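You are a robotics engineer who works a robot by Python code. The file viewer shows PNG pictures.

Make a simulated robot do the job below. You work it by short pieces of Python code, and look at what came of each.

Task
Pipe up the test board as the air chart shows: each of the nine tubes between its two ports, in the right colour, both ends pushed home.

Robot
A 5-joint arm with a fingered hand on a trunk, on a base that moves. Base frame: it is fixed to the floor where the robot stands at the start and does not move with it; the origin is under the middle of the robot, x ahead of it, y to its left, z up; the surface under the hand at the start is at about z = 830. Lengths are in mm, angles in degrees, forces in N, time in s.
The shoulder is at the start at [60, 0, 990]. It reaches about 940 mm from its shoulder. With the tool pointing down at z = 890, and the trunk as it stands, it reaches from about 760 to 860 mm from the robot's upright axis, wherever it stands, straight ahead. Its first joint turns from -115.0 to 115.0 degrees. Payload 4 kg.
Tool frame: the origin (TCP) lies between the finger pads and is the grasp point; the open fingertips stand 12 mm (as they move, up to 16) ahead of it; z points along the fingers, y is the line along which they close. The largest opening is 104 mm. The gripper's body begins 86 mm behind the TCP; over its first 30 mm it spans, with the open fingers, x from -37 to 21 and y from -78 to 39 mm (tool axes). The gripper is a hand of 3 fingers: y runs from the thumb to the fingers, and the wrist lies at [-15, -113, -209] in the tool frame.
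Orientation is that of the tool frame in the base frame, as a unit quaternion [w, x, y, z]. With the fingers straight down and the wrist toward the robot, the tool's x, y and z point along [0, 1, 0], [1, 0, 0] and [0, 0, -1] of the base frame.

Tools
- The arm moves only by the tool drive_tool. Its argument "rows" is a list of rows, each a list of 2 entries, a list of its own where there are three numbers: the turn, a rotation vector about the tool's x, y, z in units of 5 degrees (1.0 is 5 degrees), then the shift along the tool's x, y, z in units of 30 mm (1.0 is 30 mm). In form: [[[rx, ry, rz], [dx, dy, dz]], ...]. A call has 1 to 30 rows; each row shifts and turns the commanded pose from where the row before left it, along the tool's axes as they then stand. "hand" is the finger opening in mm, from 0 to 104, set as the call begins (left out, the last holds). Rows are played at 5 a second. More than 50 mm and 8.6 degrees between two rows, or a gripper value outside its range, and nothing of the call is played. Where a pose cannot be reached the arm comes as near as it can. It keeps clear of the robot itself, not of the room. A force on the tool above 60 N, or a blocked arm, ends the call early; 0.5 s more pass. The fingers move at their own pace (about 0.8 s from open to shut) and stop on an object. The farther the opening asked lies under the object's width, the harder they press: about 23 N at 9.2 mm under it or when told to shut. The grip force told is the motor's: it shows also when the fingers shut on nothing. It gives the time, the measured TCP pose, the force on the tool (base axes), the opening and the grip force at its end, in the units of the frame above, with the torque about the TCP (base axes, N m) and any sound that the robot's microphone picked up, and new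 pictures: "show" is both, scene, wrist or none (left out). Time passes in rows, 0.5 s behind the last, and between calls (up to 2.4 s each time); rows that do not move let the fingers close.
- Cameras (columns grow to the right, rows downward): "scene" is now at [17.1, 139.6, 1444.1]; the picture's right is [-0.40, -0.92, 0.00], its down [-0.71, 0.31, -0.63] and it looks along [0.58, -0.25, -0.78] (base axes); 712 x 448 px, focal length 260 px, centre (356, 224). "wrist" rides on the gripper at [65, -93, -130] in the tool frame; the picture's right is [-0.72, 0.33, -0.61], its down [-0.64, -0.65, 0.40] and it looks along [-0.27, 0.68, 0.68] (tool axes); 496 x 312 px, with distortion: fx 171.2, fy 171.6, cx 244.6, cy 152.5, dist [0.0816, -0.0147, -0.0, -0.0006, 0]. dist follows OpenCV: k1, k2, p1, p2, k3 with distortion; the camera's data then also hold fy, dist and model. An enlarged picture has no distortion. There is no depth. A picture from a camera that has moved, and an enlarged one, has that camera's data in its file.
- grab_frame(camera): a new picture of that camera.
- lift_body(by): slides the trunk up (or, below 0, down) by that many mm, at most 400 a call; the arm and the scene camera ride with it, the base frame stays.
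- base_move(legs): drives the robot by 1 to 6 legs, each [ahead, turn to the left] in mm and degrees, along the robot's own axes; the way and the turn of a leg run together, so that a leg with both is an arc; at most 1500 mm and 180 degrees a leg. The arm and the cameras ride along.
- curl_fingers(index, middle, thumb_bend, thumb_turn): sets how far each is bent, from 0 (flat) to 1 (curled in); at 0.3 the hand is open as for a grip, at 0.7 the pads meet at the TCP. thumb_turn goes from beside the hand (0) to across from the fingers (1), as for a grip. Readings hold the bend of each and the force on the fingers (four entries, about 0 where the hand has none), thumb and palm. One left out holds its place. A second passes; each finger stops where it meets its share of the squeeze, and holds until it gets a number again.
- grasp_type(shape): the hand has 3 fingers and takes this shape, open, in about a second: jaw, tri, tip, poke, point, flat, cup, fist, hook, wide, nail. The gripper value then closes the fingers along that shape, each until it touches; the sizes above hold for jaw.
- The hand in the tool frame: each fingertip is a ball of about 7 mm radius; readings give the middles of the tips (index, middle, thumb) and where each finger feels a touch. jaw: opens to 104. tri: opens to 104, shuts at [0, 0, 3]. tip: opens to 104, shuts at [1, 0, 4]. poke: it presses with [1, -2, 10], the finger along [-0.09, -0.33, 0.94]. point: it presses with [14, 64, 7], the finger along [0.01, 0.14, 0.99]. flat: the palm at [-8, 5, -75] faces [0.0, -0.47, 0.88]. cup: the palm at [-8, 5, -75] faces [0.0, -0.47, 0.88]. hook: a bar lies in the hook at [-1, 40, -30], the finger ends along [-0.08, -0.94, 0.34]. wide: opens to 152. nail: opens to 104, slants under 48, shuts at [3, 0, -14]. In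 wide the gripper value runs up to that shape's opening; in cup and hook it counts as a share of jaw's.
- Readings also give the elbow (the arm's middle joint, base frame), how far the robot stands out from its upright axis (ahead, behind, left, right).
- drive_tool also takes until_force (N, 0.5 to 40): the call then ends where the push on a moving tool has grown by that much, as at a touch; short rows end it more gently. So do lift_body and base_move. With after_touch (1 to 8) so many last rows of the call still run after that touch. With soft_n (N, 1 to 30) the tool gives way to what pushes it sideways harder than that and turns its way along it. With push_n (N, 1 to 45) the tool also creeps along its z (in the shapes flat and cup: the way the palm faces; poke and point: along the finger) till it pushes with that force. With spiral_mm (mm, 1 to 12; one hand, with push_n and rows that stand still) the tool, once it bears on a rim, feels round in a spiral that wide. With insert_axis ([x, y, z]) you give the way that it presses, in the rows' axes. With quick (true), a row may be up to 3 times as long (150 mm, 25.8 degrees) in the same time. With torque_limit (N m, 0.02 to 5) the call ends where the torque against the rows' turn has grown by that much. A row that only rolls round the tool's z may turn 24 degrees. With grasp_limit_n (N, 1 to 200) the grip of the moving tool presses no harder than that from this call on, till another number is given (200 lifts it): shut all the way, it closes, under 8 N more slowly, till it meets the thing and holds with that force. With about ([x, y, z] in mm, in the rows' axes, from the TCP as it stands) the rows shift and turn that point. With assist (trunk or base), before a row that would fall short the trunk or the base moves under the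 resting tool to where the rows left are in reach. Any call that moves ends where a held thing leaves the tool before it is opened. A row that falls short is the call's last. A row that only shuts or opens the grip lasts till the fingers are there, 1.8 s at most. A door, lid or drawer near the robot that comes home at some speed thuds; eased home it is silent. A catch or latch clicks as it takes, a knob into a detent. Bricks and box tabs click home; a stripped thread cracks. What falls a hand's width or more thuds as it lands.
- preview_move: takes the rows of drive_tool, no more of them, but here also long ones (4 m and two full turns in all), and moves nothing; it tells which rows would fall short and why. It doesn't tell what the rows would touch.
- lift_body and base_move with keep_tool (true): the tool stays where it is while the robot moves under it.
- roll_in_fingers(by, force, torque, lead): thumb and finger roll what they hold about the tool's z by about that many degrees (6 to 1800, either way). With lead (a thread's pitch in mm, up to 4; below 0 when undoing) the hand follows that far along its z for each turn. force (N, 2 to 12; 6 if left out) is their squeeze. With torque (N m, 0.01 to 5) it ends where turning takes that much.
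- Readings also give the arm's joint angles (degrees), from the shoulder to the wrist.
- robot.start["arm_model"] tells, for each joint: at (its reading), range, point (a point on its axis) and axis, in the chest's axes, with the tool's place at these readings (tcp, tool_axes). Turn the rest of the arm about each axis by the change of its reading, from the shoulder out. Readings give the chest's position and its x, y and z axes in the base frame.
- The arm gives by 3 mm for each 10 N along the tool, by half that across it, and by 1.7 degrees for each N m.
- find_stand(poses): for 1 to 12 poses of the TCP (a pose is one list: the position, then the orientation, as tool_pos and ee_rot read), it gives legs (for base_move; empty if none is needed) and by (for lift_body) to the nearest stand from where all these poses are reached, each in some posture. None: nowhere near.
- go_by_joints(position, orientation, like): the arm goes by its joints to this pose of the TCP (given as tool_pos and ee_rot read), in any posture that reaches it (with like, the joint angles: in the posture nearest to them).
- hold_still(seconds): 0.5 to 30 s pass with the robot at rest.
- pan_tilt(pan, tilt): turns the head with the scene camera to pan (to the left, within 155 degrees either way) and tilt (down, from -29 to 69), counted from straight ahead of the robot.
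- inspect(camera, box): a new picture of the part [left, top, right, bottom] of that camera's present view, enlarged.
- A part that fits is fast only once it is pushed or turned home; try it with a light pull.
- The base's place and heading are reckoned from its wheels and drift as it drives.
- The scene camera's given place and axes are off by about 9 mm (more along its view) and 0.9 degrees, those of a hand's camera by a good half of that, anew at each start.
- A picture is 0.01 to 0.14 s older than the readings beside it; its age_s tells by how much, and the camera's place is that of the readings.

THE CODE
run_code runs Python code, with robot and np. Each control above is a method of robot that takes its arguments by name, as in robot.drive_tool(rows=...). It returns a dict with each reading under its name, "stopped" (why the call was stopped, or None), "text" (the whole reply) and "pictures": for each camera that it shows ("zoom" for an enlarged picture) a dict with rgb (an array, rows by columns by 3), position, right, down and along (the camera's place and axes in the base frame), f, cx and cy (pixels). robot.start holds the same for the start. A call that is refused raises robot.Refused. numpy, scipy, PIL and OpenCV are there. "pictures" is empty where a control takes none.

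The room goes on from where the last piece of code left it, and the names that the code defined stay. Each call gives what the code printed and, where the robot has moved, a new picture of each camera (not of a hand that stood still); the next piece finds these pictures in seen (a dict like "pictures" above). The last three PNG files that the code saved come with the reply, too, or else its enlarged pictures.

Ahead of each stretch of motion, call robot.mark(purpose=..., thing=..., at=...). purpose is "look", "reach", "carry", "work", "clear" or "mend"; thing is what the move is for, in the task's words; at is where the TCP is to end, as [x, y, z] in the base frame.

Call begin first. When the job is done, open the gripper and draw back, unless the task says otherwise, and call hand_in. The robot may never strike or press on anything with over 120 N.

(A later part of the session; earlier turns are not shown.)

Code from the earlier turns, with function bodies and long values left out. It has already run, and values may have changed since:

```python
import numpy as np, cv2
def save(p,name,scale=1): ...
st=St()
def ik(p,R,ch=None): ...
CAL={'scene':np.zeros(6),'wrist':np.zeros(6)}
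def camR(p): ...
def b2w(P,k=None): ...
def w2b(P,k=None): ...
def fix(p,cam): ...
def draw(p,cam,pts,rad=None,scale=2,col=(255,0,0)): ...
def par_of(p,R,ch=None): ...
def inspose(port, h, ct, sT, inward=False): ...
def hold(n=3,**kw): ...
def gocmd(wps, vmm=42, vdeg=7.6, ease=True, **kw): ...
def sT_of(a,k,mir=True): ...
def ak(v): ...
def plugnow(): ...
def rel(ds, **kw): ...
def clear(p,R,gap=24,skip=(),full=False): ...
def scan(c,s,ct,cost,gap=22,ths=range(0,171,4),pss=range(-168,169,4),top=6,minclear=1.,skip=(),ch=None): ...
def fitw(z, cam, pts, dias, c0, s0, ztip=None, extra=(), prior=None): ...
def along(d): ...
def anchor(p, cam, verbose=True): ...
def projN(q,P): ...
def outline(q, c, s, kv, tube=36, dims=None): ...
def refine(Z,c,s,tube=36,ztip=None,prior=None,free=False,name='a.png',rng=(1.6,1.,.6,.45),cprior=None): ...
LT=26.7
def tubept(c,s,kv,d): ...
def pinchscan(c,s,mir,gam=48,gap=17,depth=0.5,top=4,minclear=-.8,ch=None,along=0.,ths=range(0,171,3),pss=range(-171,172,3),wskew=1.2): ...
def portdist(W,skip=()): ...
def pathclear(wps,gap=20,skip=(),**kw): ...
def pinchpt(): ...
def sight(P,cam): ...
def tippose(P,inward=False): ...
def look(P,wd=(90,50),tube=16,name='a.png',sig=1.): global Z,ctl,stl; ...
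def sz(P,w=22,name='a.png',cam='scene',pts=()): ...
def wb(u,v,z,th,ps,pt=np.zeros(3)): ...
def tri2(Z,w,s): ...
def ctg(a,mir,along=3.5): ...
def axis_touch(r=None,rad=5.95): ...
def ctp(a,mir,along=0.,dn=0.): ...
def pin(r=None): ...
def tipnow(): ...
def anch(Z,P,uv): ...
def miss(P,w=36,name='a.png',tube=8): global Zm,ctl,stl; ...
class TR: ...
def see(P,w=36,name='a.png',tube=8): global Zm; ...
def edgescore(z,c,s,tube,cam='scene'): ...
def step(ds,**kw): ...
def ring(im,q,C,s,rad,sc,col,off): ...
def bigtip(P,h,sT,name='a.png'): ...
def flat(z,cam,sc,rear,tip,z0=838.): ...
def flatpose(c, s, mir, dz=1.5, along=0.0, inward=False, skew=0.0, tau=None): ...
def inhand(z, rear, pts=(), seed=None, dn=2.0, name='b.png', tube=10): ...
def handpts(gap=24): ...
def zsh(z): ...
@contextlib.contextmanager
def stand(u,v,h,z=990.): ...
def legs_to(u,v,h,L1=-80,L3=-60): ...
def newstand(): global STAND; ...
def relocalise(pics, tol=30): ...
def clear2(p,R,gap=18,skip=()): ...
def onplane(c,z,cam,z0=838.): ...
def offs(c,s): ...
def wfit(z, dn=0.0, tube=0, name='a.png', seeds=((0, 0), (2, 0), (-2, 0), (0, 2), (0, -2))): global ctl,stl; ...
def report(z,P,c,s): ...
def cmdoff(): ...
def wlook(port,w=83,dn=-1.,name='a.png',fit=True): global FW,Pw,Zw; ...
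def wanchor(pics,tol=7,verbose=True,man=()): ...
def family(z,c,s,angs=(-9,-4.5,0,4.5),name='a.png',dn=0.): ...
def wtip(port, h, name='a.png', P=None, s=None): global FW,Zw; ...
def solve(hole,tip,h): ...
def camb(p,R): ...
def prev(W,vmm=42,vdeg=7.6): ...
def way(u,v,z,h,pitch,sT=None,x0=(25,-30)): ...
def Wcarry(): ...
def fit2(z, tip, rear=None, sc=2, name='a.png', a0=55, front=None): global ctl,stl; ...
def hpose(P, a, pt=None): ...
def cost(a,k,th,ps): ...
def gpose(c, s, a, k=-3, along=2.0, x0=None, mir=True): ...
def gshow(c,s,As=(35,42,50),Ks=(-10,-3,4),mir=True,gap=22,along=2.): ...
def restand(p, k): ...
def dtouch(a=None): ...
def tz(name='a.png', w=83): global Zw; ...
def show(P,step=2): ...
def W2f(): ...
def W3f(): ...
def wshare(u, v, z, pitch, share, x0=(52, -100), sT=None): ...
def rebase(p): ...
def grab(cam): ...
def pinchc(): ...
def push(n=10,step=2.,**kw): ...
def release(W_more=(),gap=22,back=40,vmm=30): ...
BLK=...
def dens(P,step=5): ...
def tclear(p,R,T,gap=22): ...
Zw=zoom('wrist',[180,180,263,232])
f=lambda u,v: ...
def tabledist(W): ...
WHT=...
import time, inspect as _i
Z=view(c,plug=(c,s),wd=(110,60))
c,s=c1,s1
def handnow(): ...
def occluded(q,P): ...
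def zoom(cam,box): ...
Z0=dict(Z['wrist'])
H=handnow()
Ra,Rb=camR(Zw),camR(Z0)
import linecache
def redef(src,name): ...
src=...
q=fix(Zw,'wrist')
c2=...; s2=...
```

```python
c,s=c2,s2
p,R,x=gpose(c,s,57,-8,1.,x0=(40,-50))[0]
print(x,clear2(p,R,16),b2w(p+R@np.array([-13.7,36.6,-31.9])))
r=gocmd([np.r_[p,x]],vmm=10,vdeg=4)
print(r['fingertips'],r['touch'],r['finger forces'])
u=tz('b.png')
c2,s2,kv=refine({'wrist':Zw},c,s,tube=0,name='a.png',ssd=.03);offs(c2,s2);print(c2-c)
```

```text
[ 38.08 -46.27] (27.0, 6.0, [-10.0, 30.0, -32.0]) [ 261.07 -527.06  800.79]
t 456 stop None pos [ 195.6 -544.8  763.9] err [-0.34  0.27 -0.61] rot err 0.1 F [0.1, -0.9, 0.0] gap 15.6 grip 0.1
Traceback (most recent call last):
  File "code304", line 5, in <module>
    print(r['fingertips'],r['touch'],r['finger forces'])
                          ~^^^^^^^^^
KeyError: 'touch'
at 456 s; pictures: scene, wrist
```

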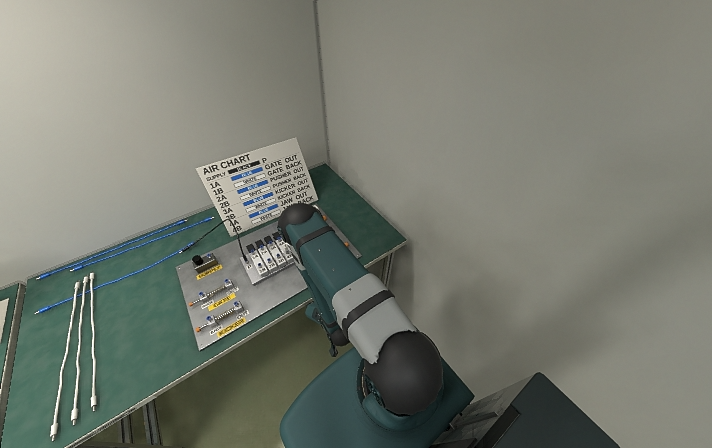

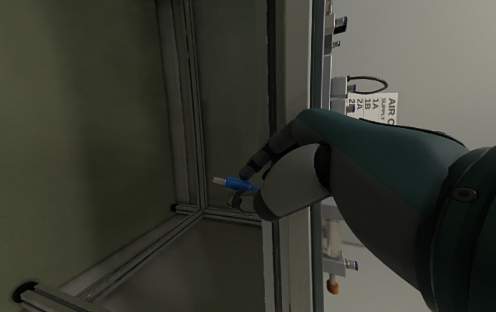

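```python
print(r['fingertips'],r['finger forces'])
u=tz('b.png')
q=fix(Zw,'wrist')
for d in (0,1,-1):
    c2,s2,kv=refine({'wrist':Zw},c+d*np.array(q['down']),s,tube=0,name='a.png',ssd=.03);offs(c2,s2);print(c2-c,edgescore(Zw,c2,s2,0,'wrist'))
```

```text
[[1.1, 15.7, 3.7], [-8.9, -3.3, -47.2], [0.7, -15.5, 2.5]] [0.0, 0.1, 0.0, 0.0, 0.1, 0.0]
cost 7 n [37] c [ 195.19 -546.12  758.78] hd 131 pitch -68 sd [0.66 0.25 0.37] [0.9 0.9] 
outward 0.6 along 1.9 toward index -0.6 skew -6 a,k [57. -8.]
[-0.81  0.22 -1.56] 75.98606663753493
cost 7 n [37] c [ 195.21 -546.13  758.77] hd 131 pitch -68 sd [0.66 0.25 0.37] [0.9 0.9] 
outward 0.6 along 1.9 toward index -0.6 skew -6 a,k [57. -8.]
[-0.79  0.21 -1.57] 76.01816458475545
cost 7 n [37] c [ 195.2  -546.12  758.78] hd 131 pitch -68 sd [0.65 0.25 0.37] [0.9 0.8] 
outward 0.6 along 1.9 toward index -0.6 skew -6 a,k [57. -8.]
[-0.8   0.22 -1.55] 75.93187043181096
at 456 s; pictures: b.png, a.png
```

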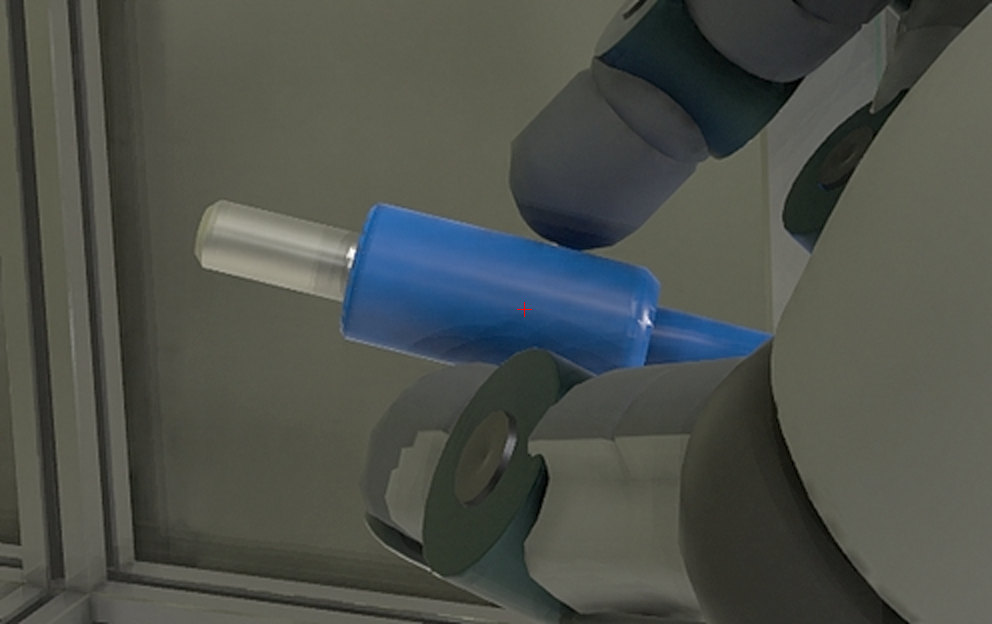

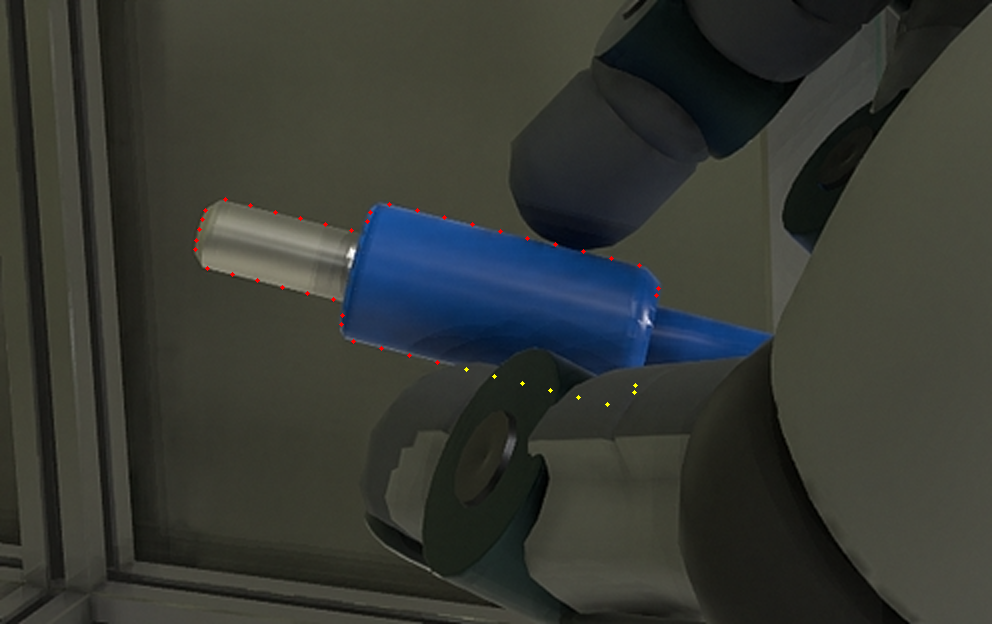

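```python
c,s=c2,s2;ctl=st.R.T@(c-st.p);stl=st.R.T@s
r=hold(4,hand=0,grasp_limit_n=12);pin();print(dtouch())
tz('b.png');wfit(Zw)
```

```text
t 458 None gap 4.3 grip 11.3 [9.7, 0.0, 0.0, 0.1, 9.3, 0.1] [[0.4, 8.6, 4.1], [-8.5, -3.2, -57.2], [0.0, -11.7, 2.9]] [[0.4, 4.2, 4.9], None, [0.3, -5.8, 4.3]] [-0.01, 0.13, 0.09]
t 458.0 F 9.7 9.3 tips [0.4 8.6 4.1] [  0.  -11.7   2.9] dist 20.3 axis pt [ 0.49 -0.83  5.73] bias [ 0.27 -0.07  2.25]
3.1
cost 6 n [31] c [ 194.41 -548.42  758.33] hd 130 pitch -68 sd [0.58 0.23 0.35] [1.5 1.3] 
outward 2.0 along 1.9 toward index -1.5 skew -5 a,k [57. -7.]
at 458 s; pictures: scene, wrist, b.png, a.png
```

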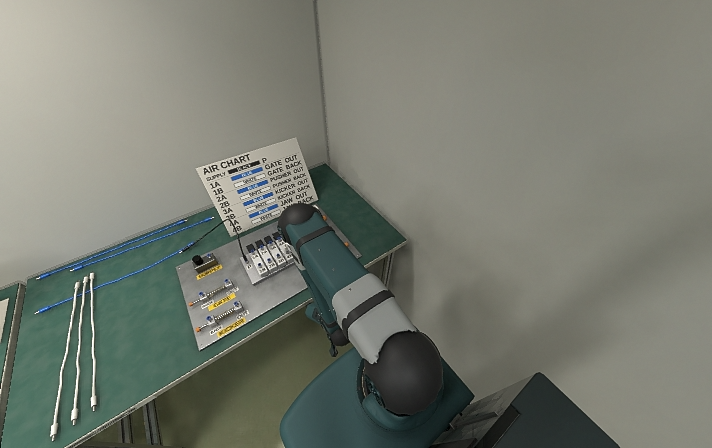

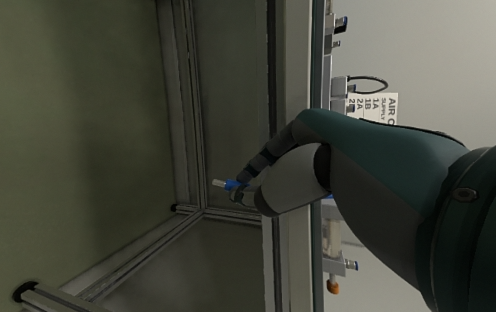

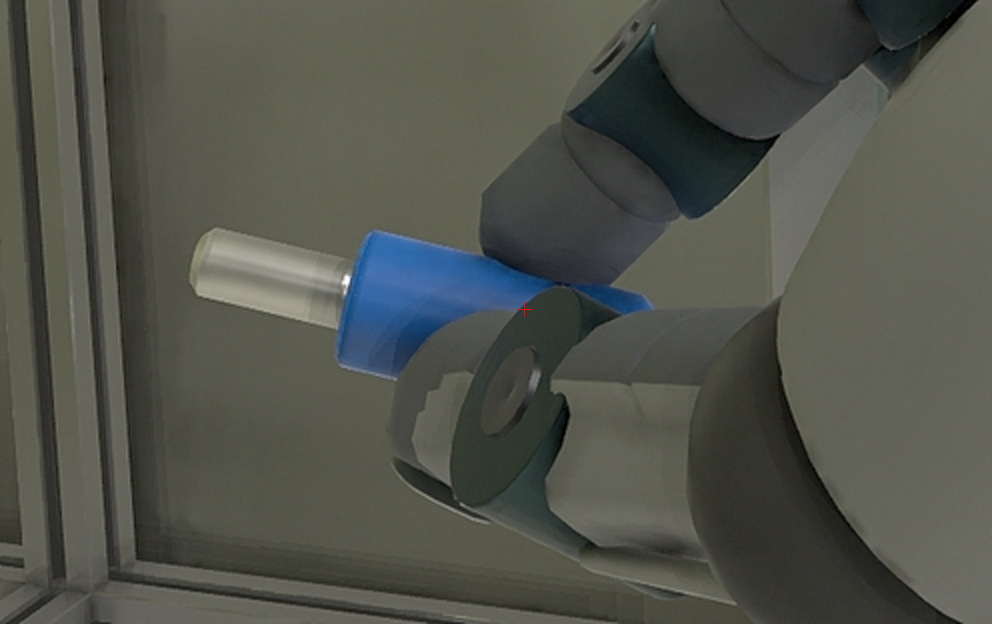

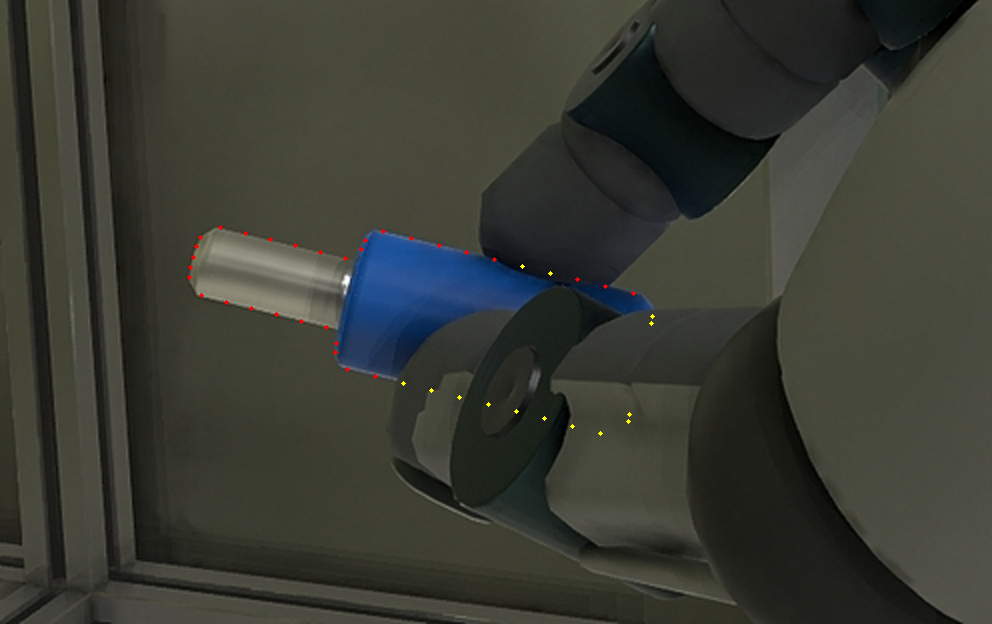

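```python
d,n_=offs(*plugnow())
robot.mark(purpose='mend',thing='pinch on the blue plug',at=(st.p+1.8*n_).tolist())
r=rel([[0,0,0],[0,0,0],1.7*n_+.5*s,[0,0,0]],hand=15)
tz('b.png')
c2,s2,kv=refine({'wrist':Zw},c,s,tube=0,name='a.png',ssd=.03);offs(c2,s2);print(c2-c,r['fingertips'])
```

```text
outward 2.0 along 1.9 toward index -1.5 skew -5 a,k [57. -7.]
t 461 None pos [ 195.5 -547.5  763.9] F [-0.1, 1.2, 0.6] None fing [0.1, 0.1, 0.0, 0.1, 0.0, 0.0] []
cost 1 n [15] c [ 196.75 -547.81  758.91] hd 133 pitch -68 sd [2.81 1.08 1.65] [1.4 1.2] 
outward 0.4 along 1.6 toward index 1.7 skew -6 a,k [56. -8.]
[ 1.55 -1.69  0.13] [[1.1, 14.5, 4.2], [-9.2, -4.8, -46.8], [0.6, -15.7, 2.3]]
at 461 s; pictures: scene, wrist, b.png, a.png
```

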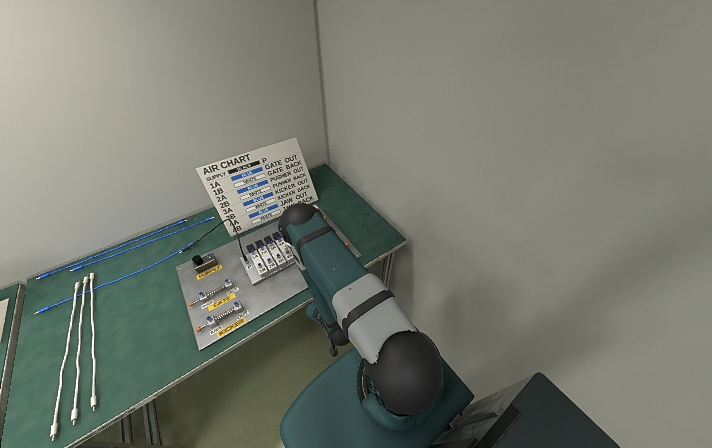

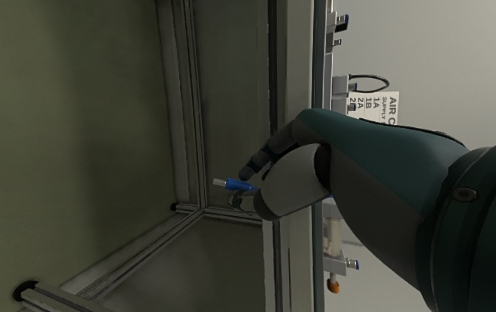

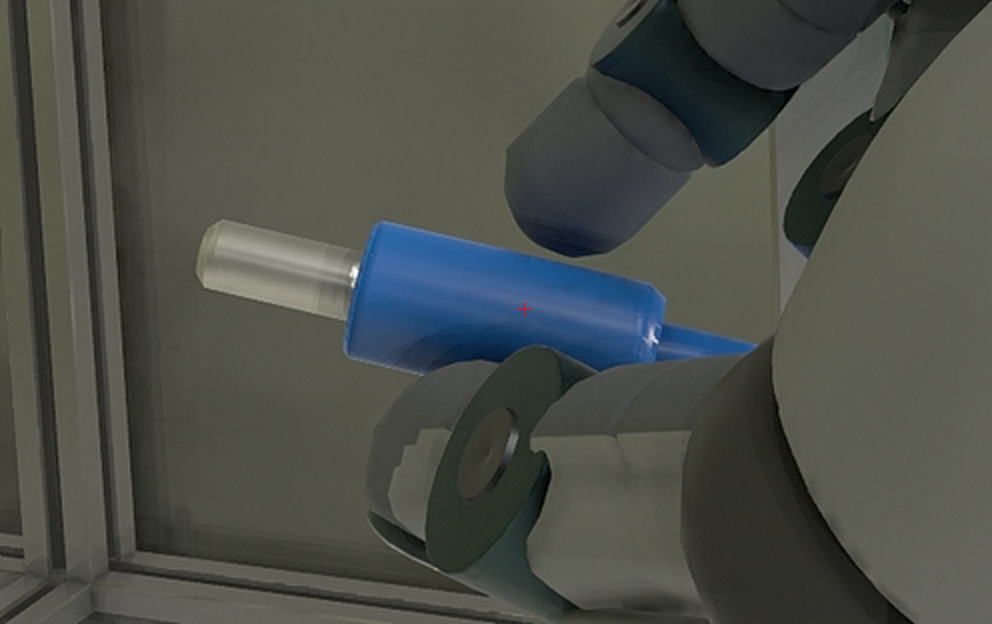

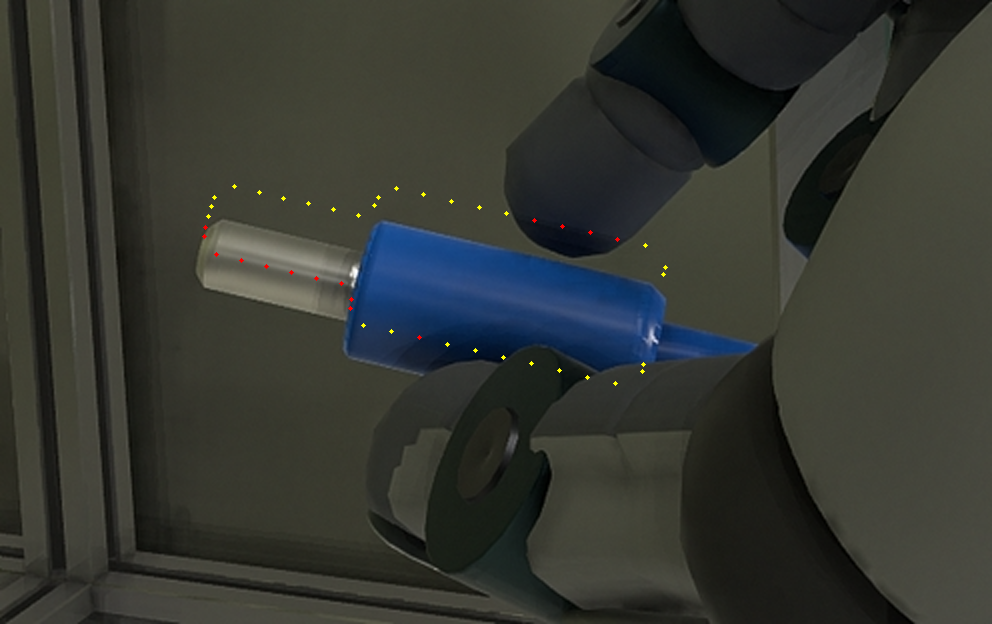

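```python
import io,contextlib
def mfit(z,c,s,ssd=.03,rad=3,tube=0,name='a.png'):
    # single hand-camera picture, several seeds; distance from the plug's size
    q=fix(z,'wrist');best=None
    for dy in np.arange(-rad,rad+.1,1.5):
        for dx in (-1.5,0,1.5):
            with contextlib.redirect_stdout(io.StringIO()):
                try: c_,s_,_=refine({'wrist':z},c+dx*np.array(q['right'])+dy*np.array(q['down']),s,tube=tube,name=None,ssd=ssd)
                except Exception: continue
            sc=edgescore(z,c_,s_,tube,'wrist')
            if best is None or sc>best[0]: best=(sc,c_,s_)
    c_,s_,_=refine({'wrist':z},best[1],best[2],tube=tube,name=name,ssd=ssd,rng=(.6,.45));print('score %.0f'%best[0]);offs(c_,s_);return c_,s_
c2,s2=mfit(Zw,c,s)
T=np.array([c2-s2*t for t in np.linspace(13,70,12)]);H=handnow();D=np.linalg.norm(T[:,None]-H[None,:,:3],axis=2)-H[:,3]-3
for i in range(len(T)): k=D[i].argmin();print(round(D[i,k],1),(st.R.T@(H[k,:3]-st.p)).round(),(st.R.T@(T[i]-st.p)).round())
zz=zoom('wrist',[230,150,330,213]);save(zz,'b.png',2)
```

```text
cost 5 n [36] c [ 193.5  -549.8   759.84] hd 132 pitch -68 sd [0.64 0.25 0.36] [0.9 0.9] 
score 70
outward 0.2 along 1.0 toward index -2.1 skew -5 a,k [57. -8.]
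8.7 [ -0. -16.   3.] [-9. -1. -3.]
12.0 [  0. -18.  -2.] [-14.  -1.  -6.]
15.9 [  0. -18.  -2.] [-18.   0.  -9.]
19.0 [ -9.   3. -38.] [-22.   1. -12.]
18.8 [ -9.   3. -38.] [-27.   2. -15.]
19.5 [ -9.   3. -38.] [-31.   2. -17.]
21.0 [ -9.  12. -36.] [-35.   3. -20.]
23.3 [ -9.  12. -36.] [-39.   4. -23.]
26.1 [ -9.  12. -36.] [-44.   4. -26.]
29.4 [ -9.  12. -36.] [-48.   5. -29.]
33.1 [ -9.  12. -36.] [-52.   6. -32.]
37.1 [ -9.  12. -36.] [-57.   7. -34.]
at 461 s; pictures: a.png, b.png
```

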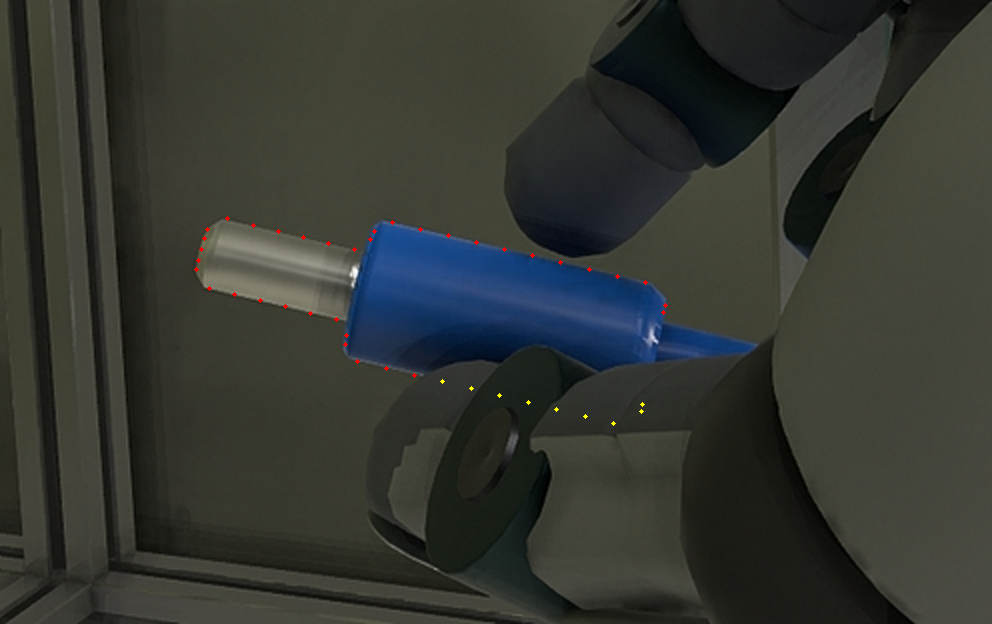

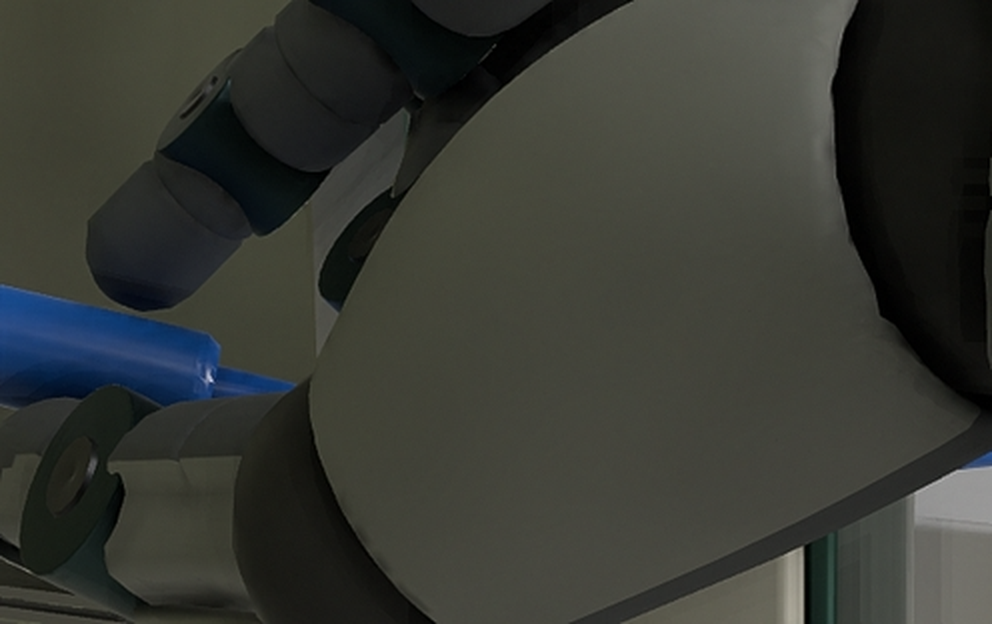

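```python
c,s=c2,s2;ctl=st.R.T@(c-st.p);stl=st.R.T@s
d,n_=offs(c,s)
r=rel([1.6*n_-.9*st.R[:,1],[0,0,0]])
tz('b.png');c2,s2=mfit(Zw,c,s,name=None)
```

```text
outward 0.2 along 1.0 toward index -2.1 skew -5 a,k [57. -8.]
t 461 None pos [ 195.1 -548.3  763.1] F [0.4, 0.6, 0.0] None fing [0.0, 0.1, 0.1, 0.1, 0.0, 0.0] []
cost 10 n [36] c [ 193.49 -549.88  759.7 ] hd 133 pitch -68 sd [0.73 0.28 0.41] [0.9 0.9] 
score 72
outward -0.4 along 0.5 toward index -1.4 skew -5 a,k [57. -8.]
at 461 s; pictures: scene, wrist, b.png
```

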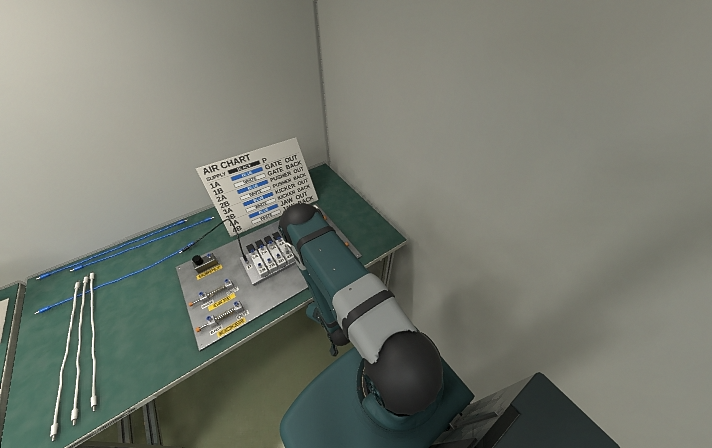

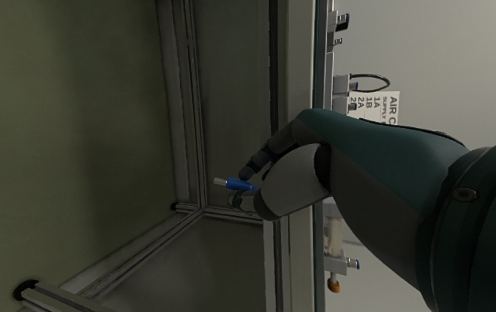

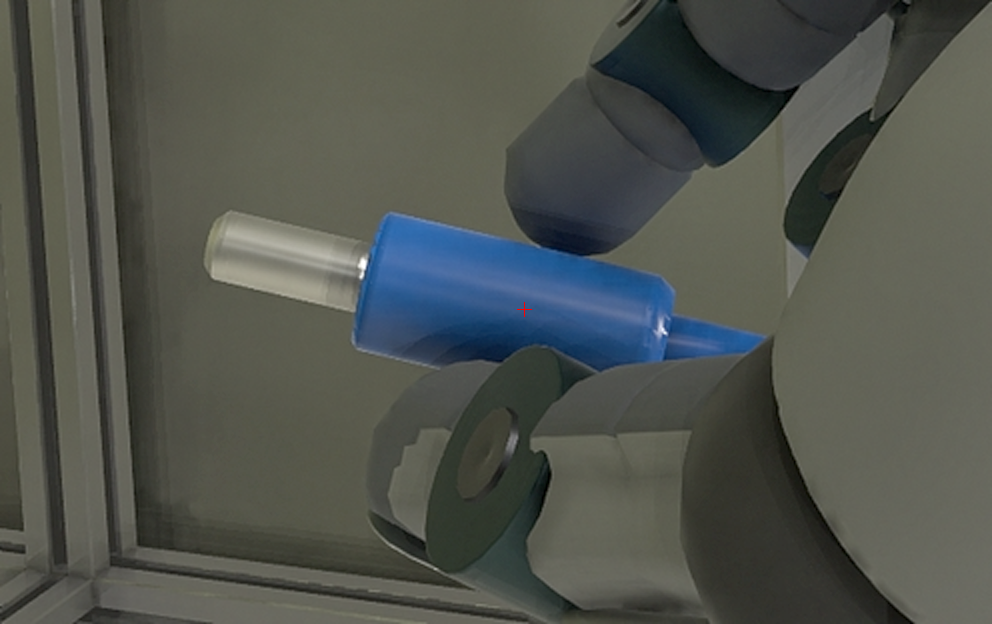

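```python
c,s=c2,s2
r=rel([1.3*n_-.3*s]);ctl=st.R.T@(c-st.p);stl=st.R.T@s;offs(c,s)
r=hold(4,hand=0,grasp_limit_n=12);pin();print(dtouch())
tz('b.png');wfit(Zw,name=None)
```

```text
t 462 None pos [ 197.3 -548.4  761.7] F [0.7, 0.1, 0.2] None fing [0.0, 0.0, 0.0, 0.0, 0.1, 0.0] []
outward -2.0 along -0.2 toward index -3.3 skew -5 a,k [57. -8.]
t 463 None gap 5.3 grip 12.1 [11.5, 0.0, 0.1, 0.0, 11.5, 0.0] [[2.2, 8.4, 3.5], [-9.3, -4.0, -54.3], [-0.2, -12.0, 2.9]] [[1.0, 4.0, 4.2], None, [-0.4, -6.9, 4.4]] [0.08, -0.15, 0.18]
t 463.4 F 11.5 11.5 tips [2.2 8.4 3.5] [ -0.2 -12.    2.9] dist 20.5 axis pt [-0.52 -1.44  5.49] bias [-1.64  0.03  2.39]
2.6
cost 6 n [35] c [ 194.73 -549.53  757.89] hd 135 pitch -66 sd [0.88 0.33 0.52] [1.7 1.6] 
outward -1.2 along 1.3 toward index -1.3 skew -3 a,k [59. -9.]
at 463 s; pictures: scene, wrist, b.png
```

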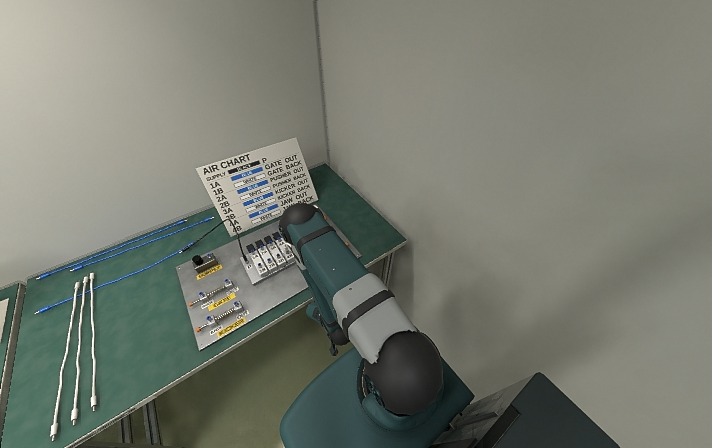

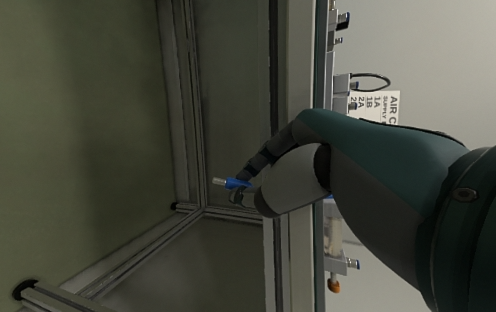

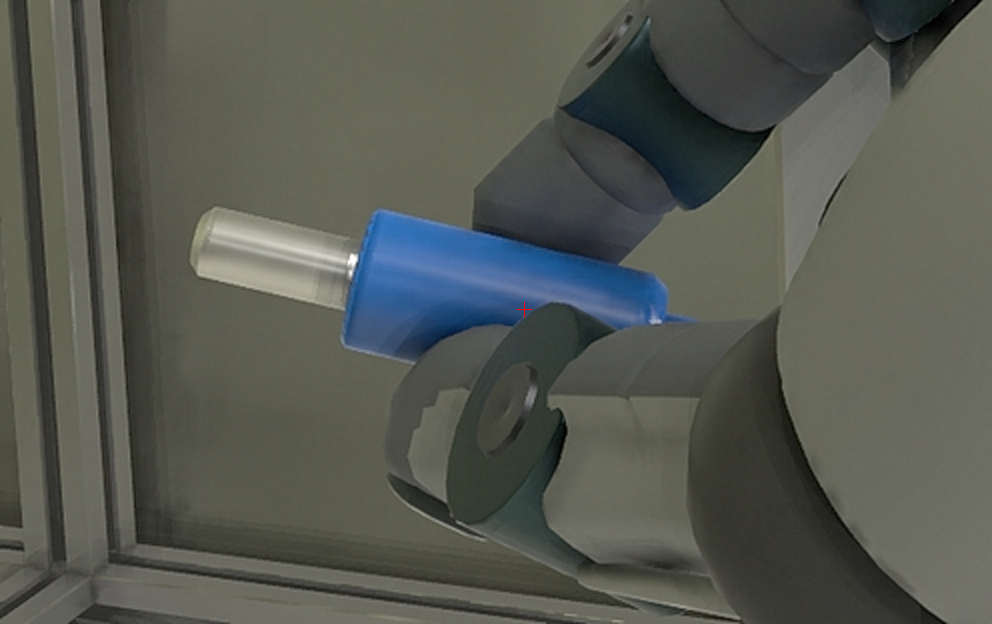

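```python
print(par_of(st.p,st.R),b2w(st.p))
W=[wb(226,-548,800,37,-46),wb(226,-535,880,36,-46),wb(280,-515,950,34,-48),wb(370,-495,975,31,-53)]
P=pathclear(W,12,vmm=32,vdeg=4.5);show(P)
```

```text
(np.float64(38.01730036226772), np.float64(-46.58012708255375)) [ 238.4  -555.53  761.8 ]
n 12 all ok False qmin [ -6.  43.   0. 129.   0. -84. -53.] qmax [  1.  81.   0. 148.   0. -56. -46.]
[6.0, 12.4, 17.4, 32.2, 54.9, 75.6, 90.6, 102.0, 110.5, 108.0, 93.4, 86.9]
   [ 232. -553.  776.] True [  1.  81. 129. -82. -46.] tube dir -42 pitch -66  y-share 0.97 6.0
   [ 226. -542.  833.] True [ -0.  72. 138. -84. -46.] tube dir -42 pitch -67  y-share 0.97 17.4
   [ 228. -533.  891.] True [ -2.  61. 146. -81. -46.] tube dir -42 pitch -67  y-share 0.98 54.9
   [ 261. -520.  937.] False [ -4.  50. 147. -72. -47.] tube dir -40 pitch -69  y-share 0.98 90.6
   [ 311. -507.  964.] True [ -5.  44. 142. -63. -50.] tube dir -36 pitch -71  y-share 0.98 110.5
   [ 360. -497.  975.] True [ -6.  43. 135. -57. -52.] tube dir -31 pitch -74  y-share 0.97 93.4
   [ 370. -495.  975.] True [ -6.  44. 134. -56. -53.] tube dir -30 pitch -75  y-share 0.97 86.9
at 463 s; pictures: none, as the robot has not moved
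```

```python
W=[wb(228,-550,800,38,-46),wb(240,-538,872,37,-46),wb(300,-515,935,35,-48),wb(380,-492,972,31,-54)]
P=pathclear(W,12,vmm=32,vdeg=4.5);show(P)
print([b2w(p_+R_@(ctl+LT*stl)).round().tolist() for p_,R_ in P])
if all(ik(*a)[2] for a in P):
    robot.mark(purpose='carry',thing='blue tube end to 4A',at=W[-1][:3].tolist())
    r=gocmd(W,vmm=32,vdeg=4.5);pin();tz('b.png');wfit(Zw,name=None)
    save(zoom('scene',[170,130,400,275]),'a.png',2)
```

```text
n 11 all ok True qmin [ -6.  45.   0. 129.   0. -82. -54.] qmax [  1.  81.   0. 143.   0. -55. -46.]
[5.2, 9.7, 13.1, 28.6, 52.3, 66.1, 80.4, 95.2, 94.8, 84.6, 80.3]
   [ 232. -553.  777.] True [  1.  81. 129. -82. -46.] tube dir -41 pitch -66  y-share 0.97 5.2
   [ 232. -544.  838.] True [ -0.  70. 138. -81. -46.] tube dir -41 pitch -66  y-share 0.97 13.1
   [ 252. -532.  894.] True [ -2.  58. 143. -75. -46.] tube dir -40 pitch -67  y-share 0.97 52.3
   [ 297. -516.  933.] True [ -4.  49. 141. -65. -48.] tube dir -37 pitch -69  y-share 0.97 80.4
   [ 349. -500.  961.] True [ -6.  45. 136. -58. -51.] tube dir -32 pitch -72  y-share 0.97 94.8
   [ 380. -492.  972.] True [ -6.  45. 132. -55. -54.] tube dir -26 pitch -75  y-share 0.96 80.3
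   [ 380. -492.  972.] True [ -6.  45. 132. -55. -54.] tube dir -26 pitch -75  y-share 0.96 80.3
[[221.0, -547.0, 749.0], [217.0, -543.0, 779.0], [221.0, -538.0, 809.0], [228.0, -533.0, 839.0], [242.0, -526.0, 865.0], [263.0, -519.0, 886.0], [287.0, -512.0, 904.0], [313.0, -505.0, 919.0], [340.0, -498.0, 932.0], [362.0, -493.0, 939.0], [372.0, -491.0, 942.0]]
t 466 stop None pos [ 342.2 -497.5  974.7] err [-1.51 -0.76  2.7 ] rot err 0.1 F [0.0, -0.1, -0.3] gap 5.4 grip 12.7
t 466.1 F 11.8 11.7 tips [2.3 8.5 4.2] [ -0.2 -12.    2.9] dist 20.7 axis pt [ 0.28 -1.29  4.51] bias [-0.94  0.13  1.02]
cost 11 n [36] c [ 341.23 -499.37  970.06] hd 157 pitch -65 sd [0.67 0.13 0.25] [3.3 3.9] 
outward -0.3 along 1.7 toward index -0.6 skew -7 a,k [ 68. -15.]
at 466 s; pictures: scene, wrist, b.png, a.png
```

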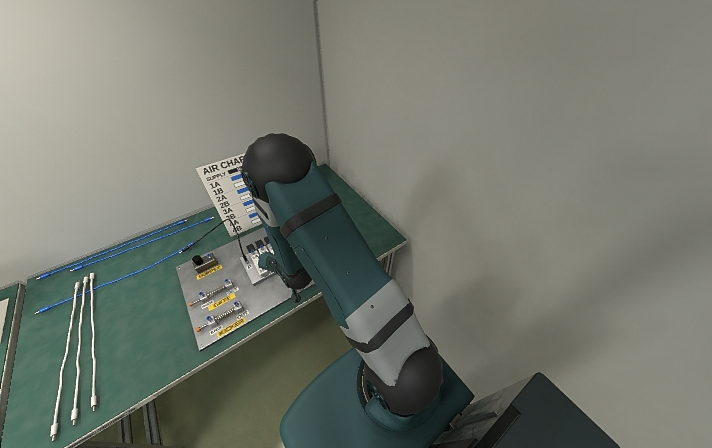

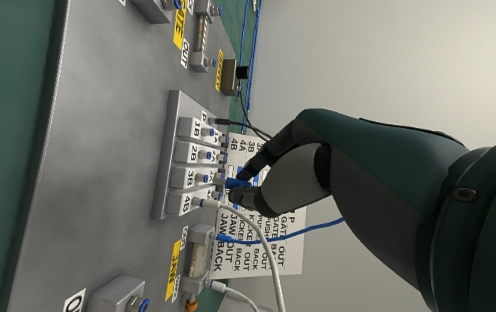

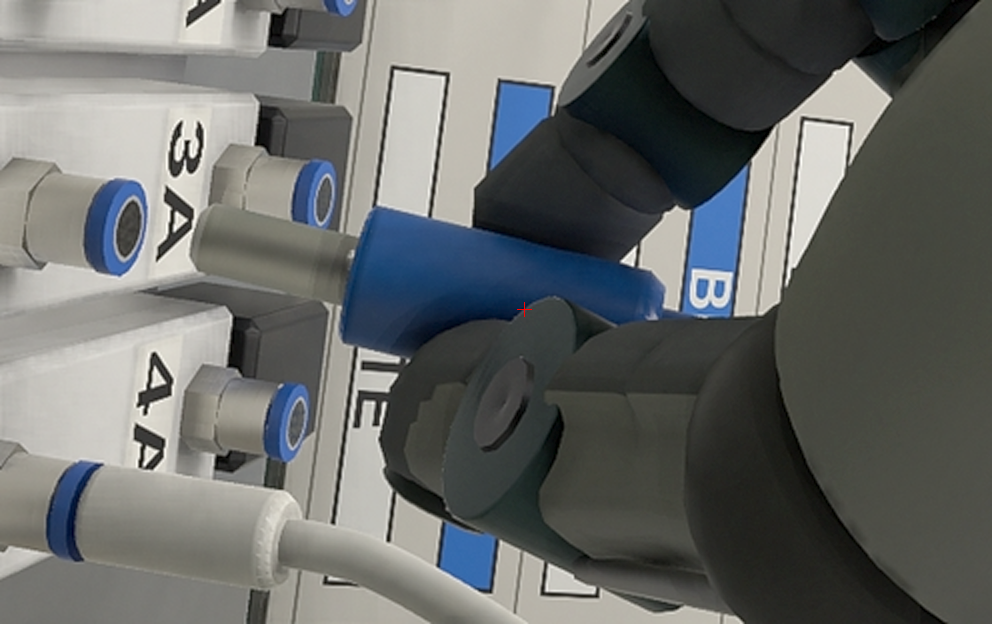

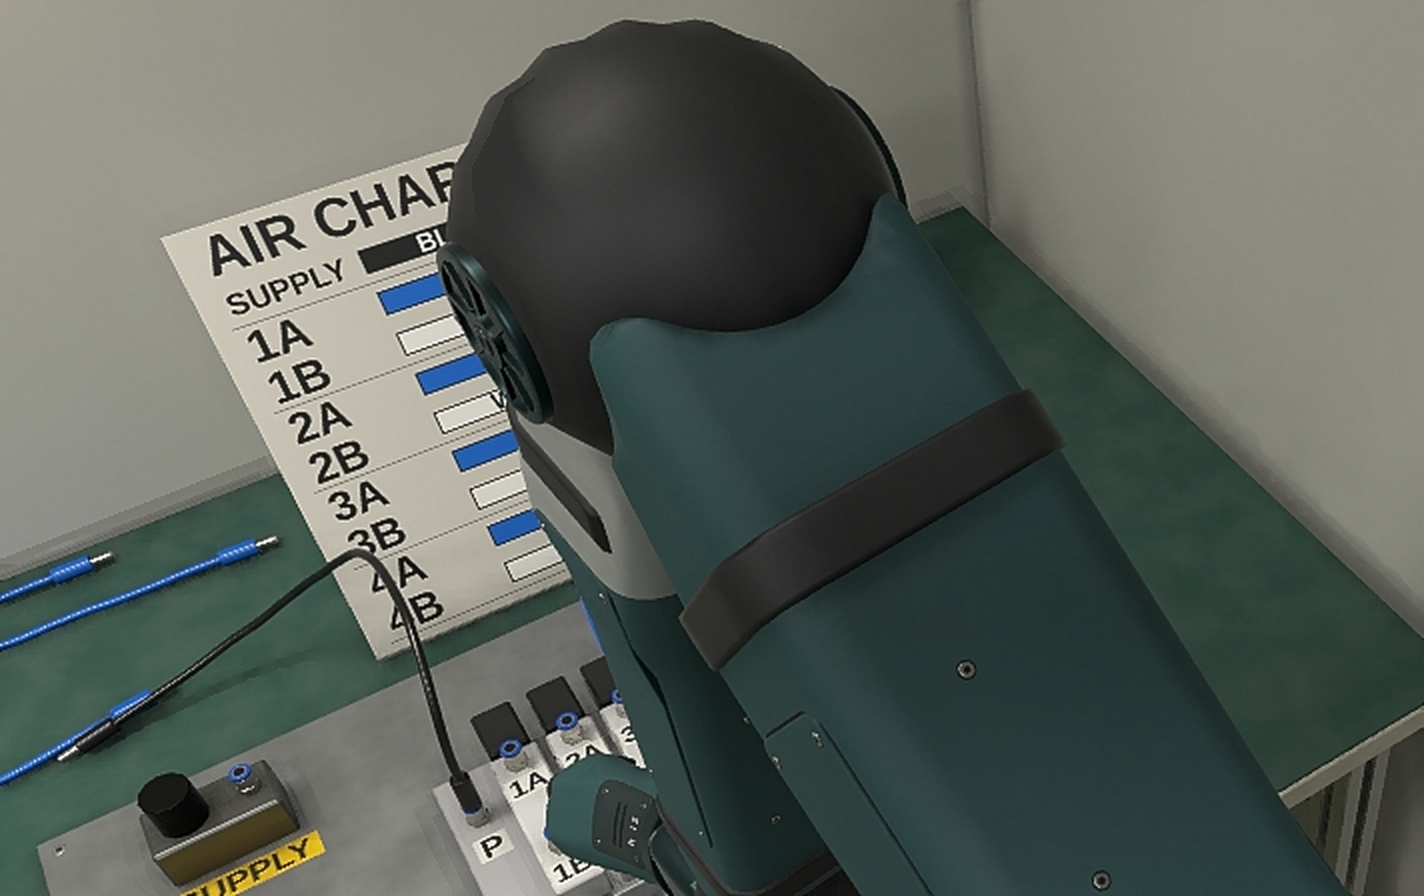

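```python
src=_i.getsource(refine).replace('ssd=.4):','ssd=.4,uprior=None):').replace("            return np.concatenate(o)","            if uprior is not None: o.append([(s@uprior+.02)/.02])\n            return np.concatenate(o)")
redef(src,'refine')
def pline(): F=np.array(st.r['fingertips'],float);u=st.R@(F[0]-F[2]);return u/np.linalg.norm(u)
src=_i.getsource(wfit).replace('prior=pc,','prior=pc,uprior=pline(),');redef(src,'wfit')
stl=sT_of(60,-8);wfit(Zw,name='a.png')
print(WHT[::2].round())
fw=grab('wrist');zw=zoom('wrist',[150,170,376,312]);im=draw(zw,'wrist',[w2b(a) for a in WHT],None,2);save(dict(rgb=im),'b.png',1)
```

```text
cost 16 n [36] c [ 341.3  -499.36  969.88] hd 155 pitch -68 sd [0.74 0.15 0.3 ] [3.3 3.3] 
outward -0.3 along 1.8 toward index -0.5 skew -5 a,k [ 65. -13.]
[[ 455. -538.  927.]
 [ 454. -541.  936.]
 [ 453. -544.  946.]
 [ 451. -549.  954.]
 [ 448. -555.  962.]
 [ 446. -561.  969.]
 [ 443. -568.  976.]
 [ 440. -574.  984.]
 [ 438. -582.  989.]
 [ 437. -590.  994.]
 [ 435. -599.  999.]
 [ 433. -607. 1004.]
 [ 431. -616. 1009.]
 [ 430. -625. 1013.]
 [ 431. -634. 1016.]
 [ 432. -644. 1019.]
 [ 433. -653. 1022.]
 [ 434. -663. 1025.]
 [ 434. -672. 1028.]
 [ 436. -681. 1030.]
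 [ 444. -688. 1028.]
 [ 451. -694. 1026.]
 [ 459. -701. 1025.]
 [ 466. -707. 1023.]
 [ 473. -714. 1022.]
 [ 481. -720. 1019.]
 [ 488. -720. 1013.]
 [ 495. -720. 1006.]
 [ 503. -720.  999.]
 [ 510. -720.  993.]
 [ 518. -720.  986.]
 [ 525. -720.  979.]
 [ 531. -719.  972.]
 [ 535. -718.  963.]
 [ 539. -716.  954.]
 [ 543. -715.  944.]
 [ 547. -713.  935.]
 [ 550. -711.  926.]]
at 466 s; pictures: a.png, b.png
```

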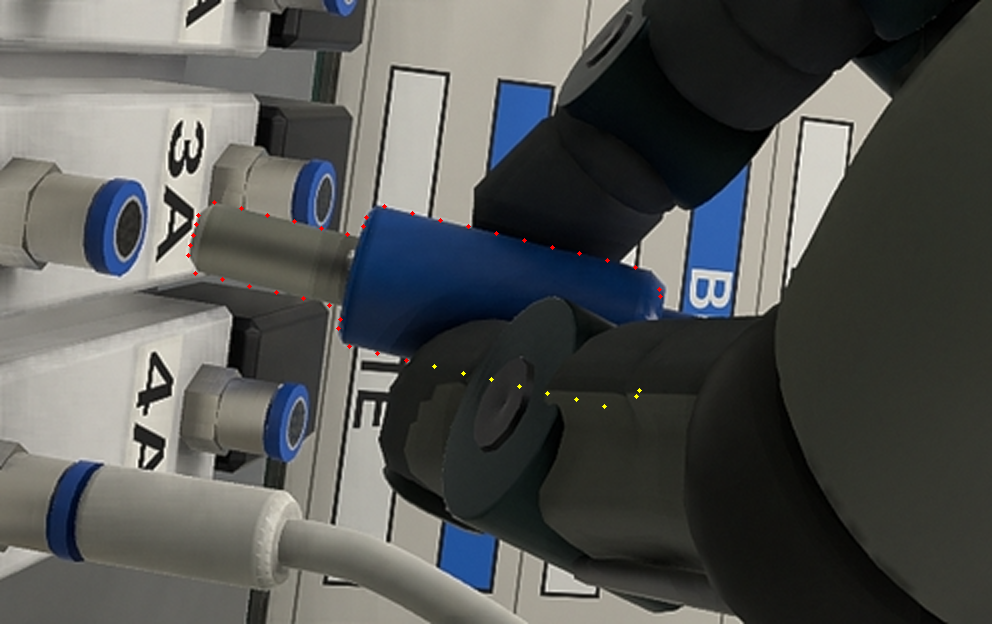

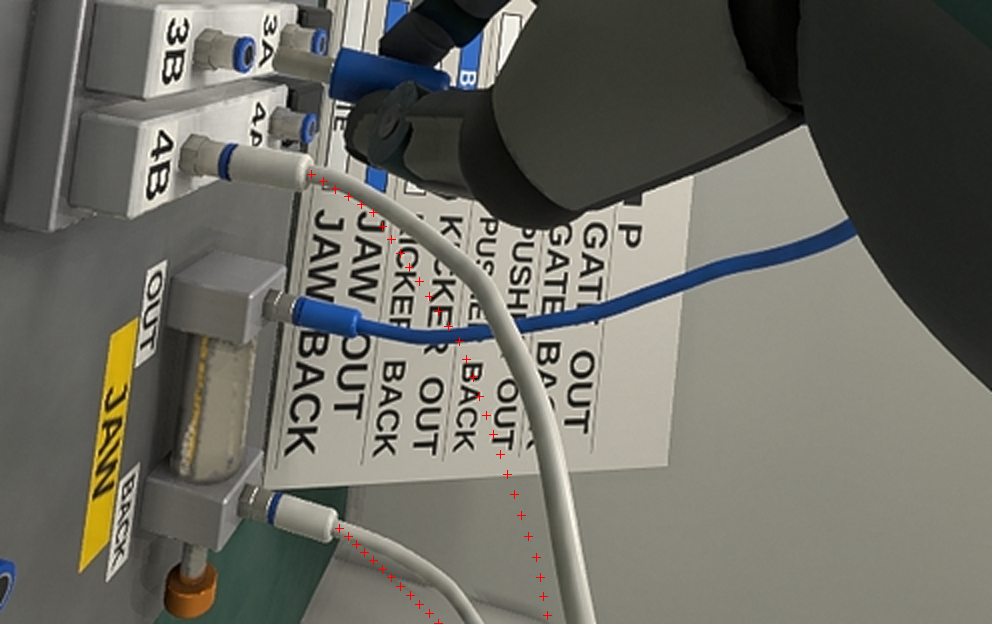

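```python
stl=sT_of(62,-10)
WHT2=WHT.copy();WHT2[:,2]+=np.interp(np.arange(len(WHT)),[0,10,40,len(WHT)],[0,10,14,0]);WHT2[:,1]+=np.interp(np.arange(len(WHT)),[0,10,40,len(WHT)],[0,6,6,0])
W=[wb(460,-498,982,31,-55),wb(522,-530,972,30,-56)]
P=pathclear(W,12,vmm=28,vdeg=4.5);show(P);print([tclear(a,b,WHT2,12)[0] for a,b in P],[tclear(a,b,BLK,12)[0] for a,b in P])
for a in (50,56,62):
    sT=sT_of(a,-8);p_,R_=inspose('4A',-14,ctl,sT);d,H,Wp=clear(p_,R_,12,('4A',),full=True);k=np.argsort(d)[:3];print(a,d[k].round(1),H[k,:3].round().tolist(),Wp[k].round().tolist(),tclear(p_,R_,WHT2,12))
```

```text
n 7 all ok True qmin [ -6.  45.   0. 104.   0. -53. -56.] qmax [ -2.  53.   0. 129.   0. -38. -54.]
[73.6, 57.8, 47.8, 45.5, 49.2, 54.4, 56.5]
   [ 394. -491.  975.] True [ -6.  45. 129. -53. -54.] tube dir -27 pitch -72  y-share 0.96 73.6
   [ 448. -496.  982.] True [ -5.  46. 120. -45. -55.] tube dir -26 pitch -72  y-share 0.95 47.8
   [ 498. -514.  978.] True [ -3.  50. 110. -39. -56.] tube dir -26 pitch -73  y-share 0.94 49.2
   [ 522. -530.  972.] True [ -2.  53. 104. -38. -56.] tube dir -28 pitch -73  y-share 0.94 56.5
   [ 522. -530.  972.] True [ -2.  53. 104. -38. -56.] tube dir -28 pitch -73  y-share 0.94 56.5
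[67, 46, 30, 28, 31, 29, 28] [135, 114, 97, 83, 74, 74, 76]
50 [ 9.1 10.5 10.8] [[0.0, -36.0, -51.0], [0.0, -35.0, -58.0], [0.0, -33.0, -43.0]] [[471.0, -536.0, 945.0], [468.0, -532.0, 950.0], [479.0, -538.0, 941.0]] (0, [0.0, -34.0, -66.0])
56 [4.2 5.1 7. ] [[0.0, -36.0, -51.0], [0.0, -35.0, -58.0], [0.0, -34.0, -66.0]] [[469.0, -536.0, 941.0], [465.0, -532.0, 945.0], [461.0, -527.0, 949.0]] (-2, [0.0, -34.0, -66.0])
62 [-0.9 -0.6  1.1] [[0.0, -36.0, -51.0], [0.0, -35.0, -58.0], [0.0, -34.0, -66.0]] [[467.0, -536.0, 936.0], [462.0, -532.0, 940.0], [458.0, -527.0, 943.0]] (-4, [0.0, -35.0, -58.0])
at 466 s; pictures: none, as the robot has not moved
```

```python
robot.mark(purpose='carry',thing='blue tube end to 4A',at=W[-1][:3].tolist())
r=gocmd(W,vmm=28,vdeg=4.5);pin();tz('b.png');stl=sT_of(58,-8);wfit(Zw,name=None)
save(zoom('scene',[170,130,400,275]),'a.png',2)
```

```text
t 468 stop None pos [ 480.3 -547.6  972.9] err [-1.84 -1.39  0.9 ] rot err 0.3 F [0.2, -0.8, -1.1] gap 5.3 grip 11.7
t 467.8 F 11.7 11.7 tips [2.3 8.5 4.2] [  2.1 -11.7   2.3] dist 20.3 axis pt [ 0.79 -1.16  5.02] bias [-1.62 -0.33  1.83]
cost 9 n [36] c [ 479.34 -548.96  967.59] hd 125 pitch -78 sd [0.69 0.18 0.26] [1.3 0.5] 
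outward -0.4 along 1.9 toward index -0.5 skew -1 a,k [58. -4.]
at 468 s; pictures: scene, wrist, b.png, a.png
```

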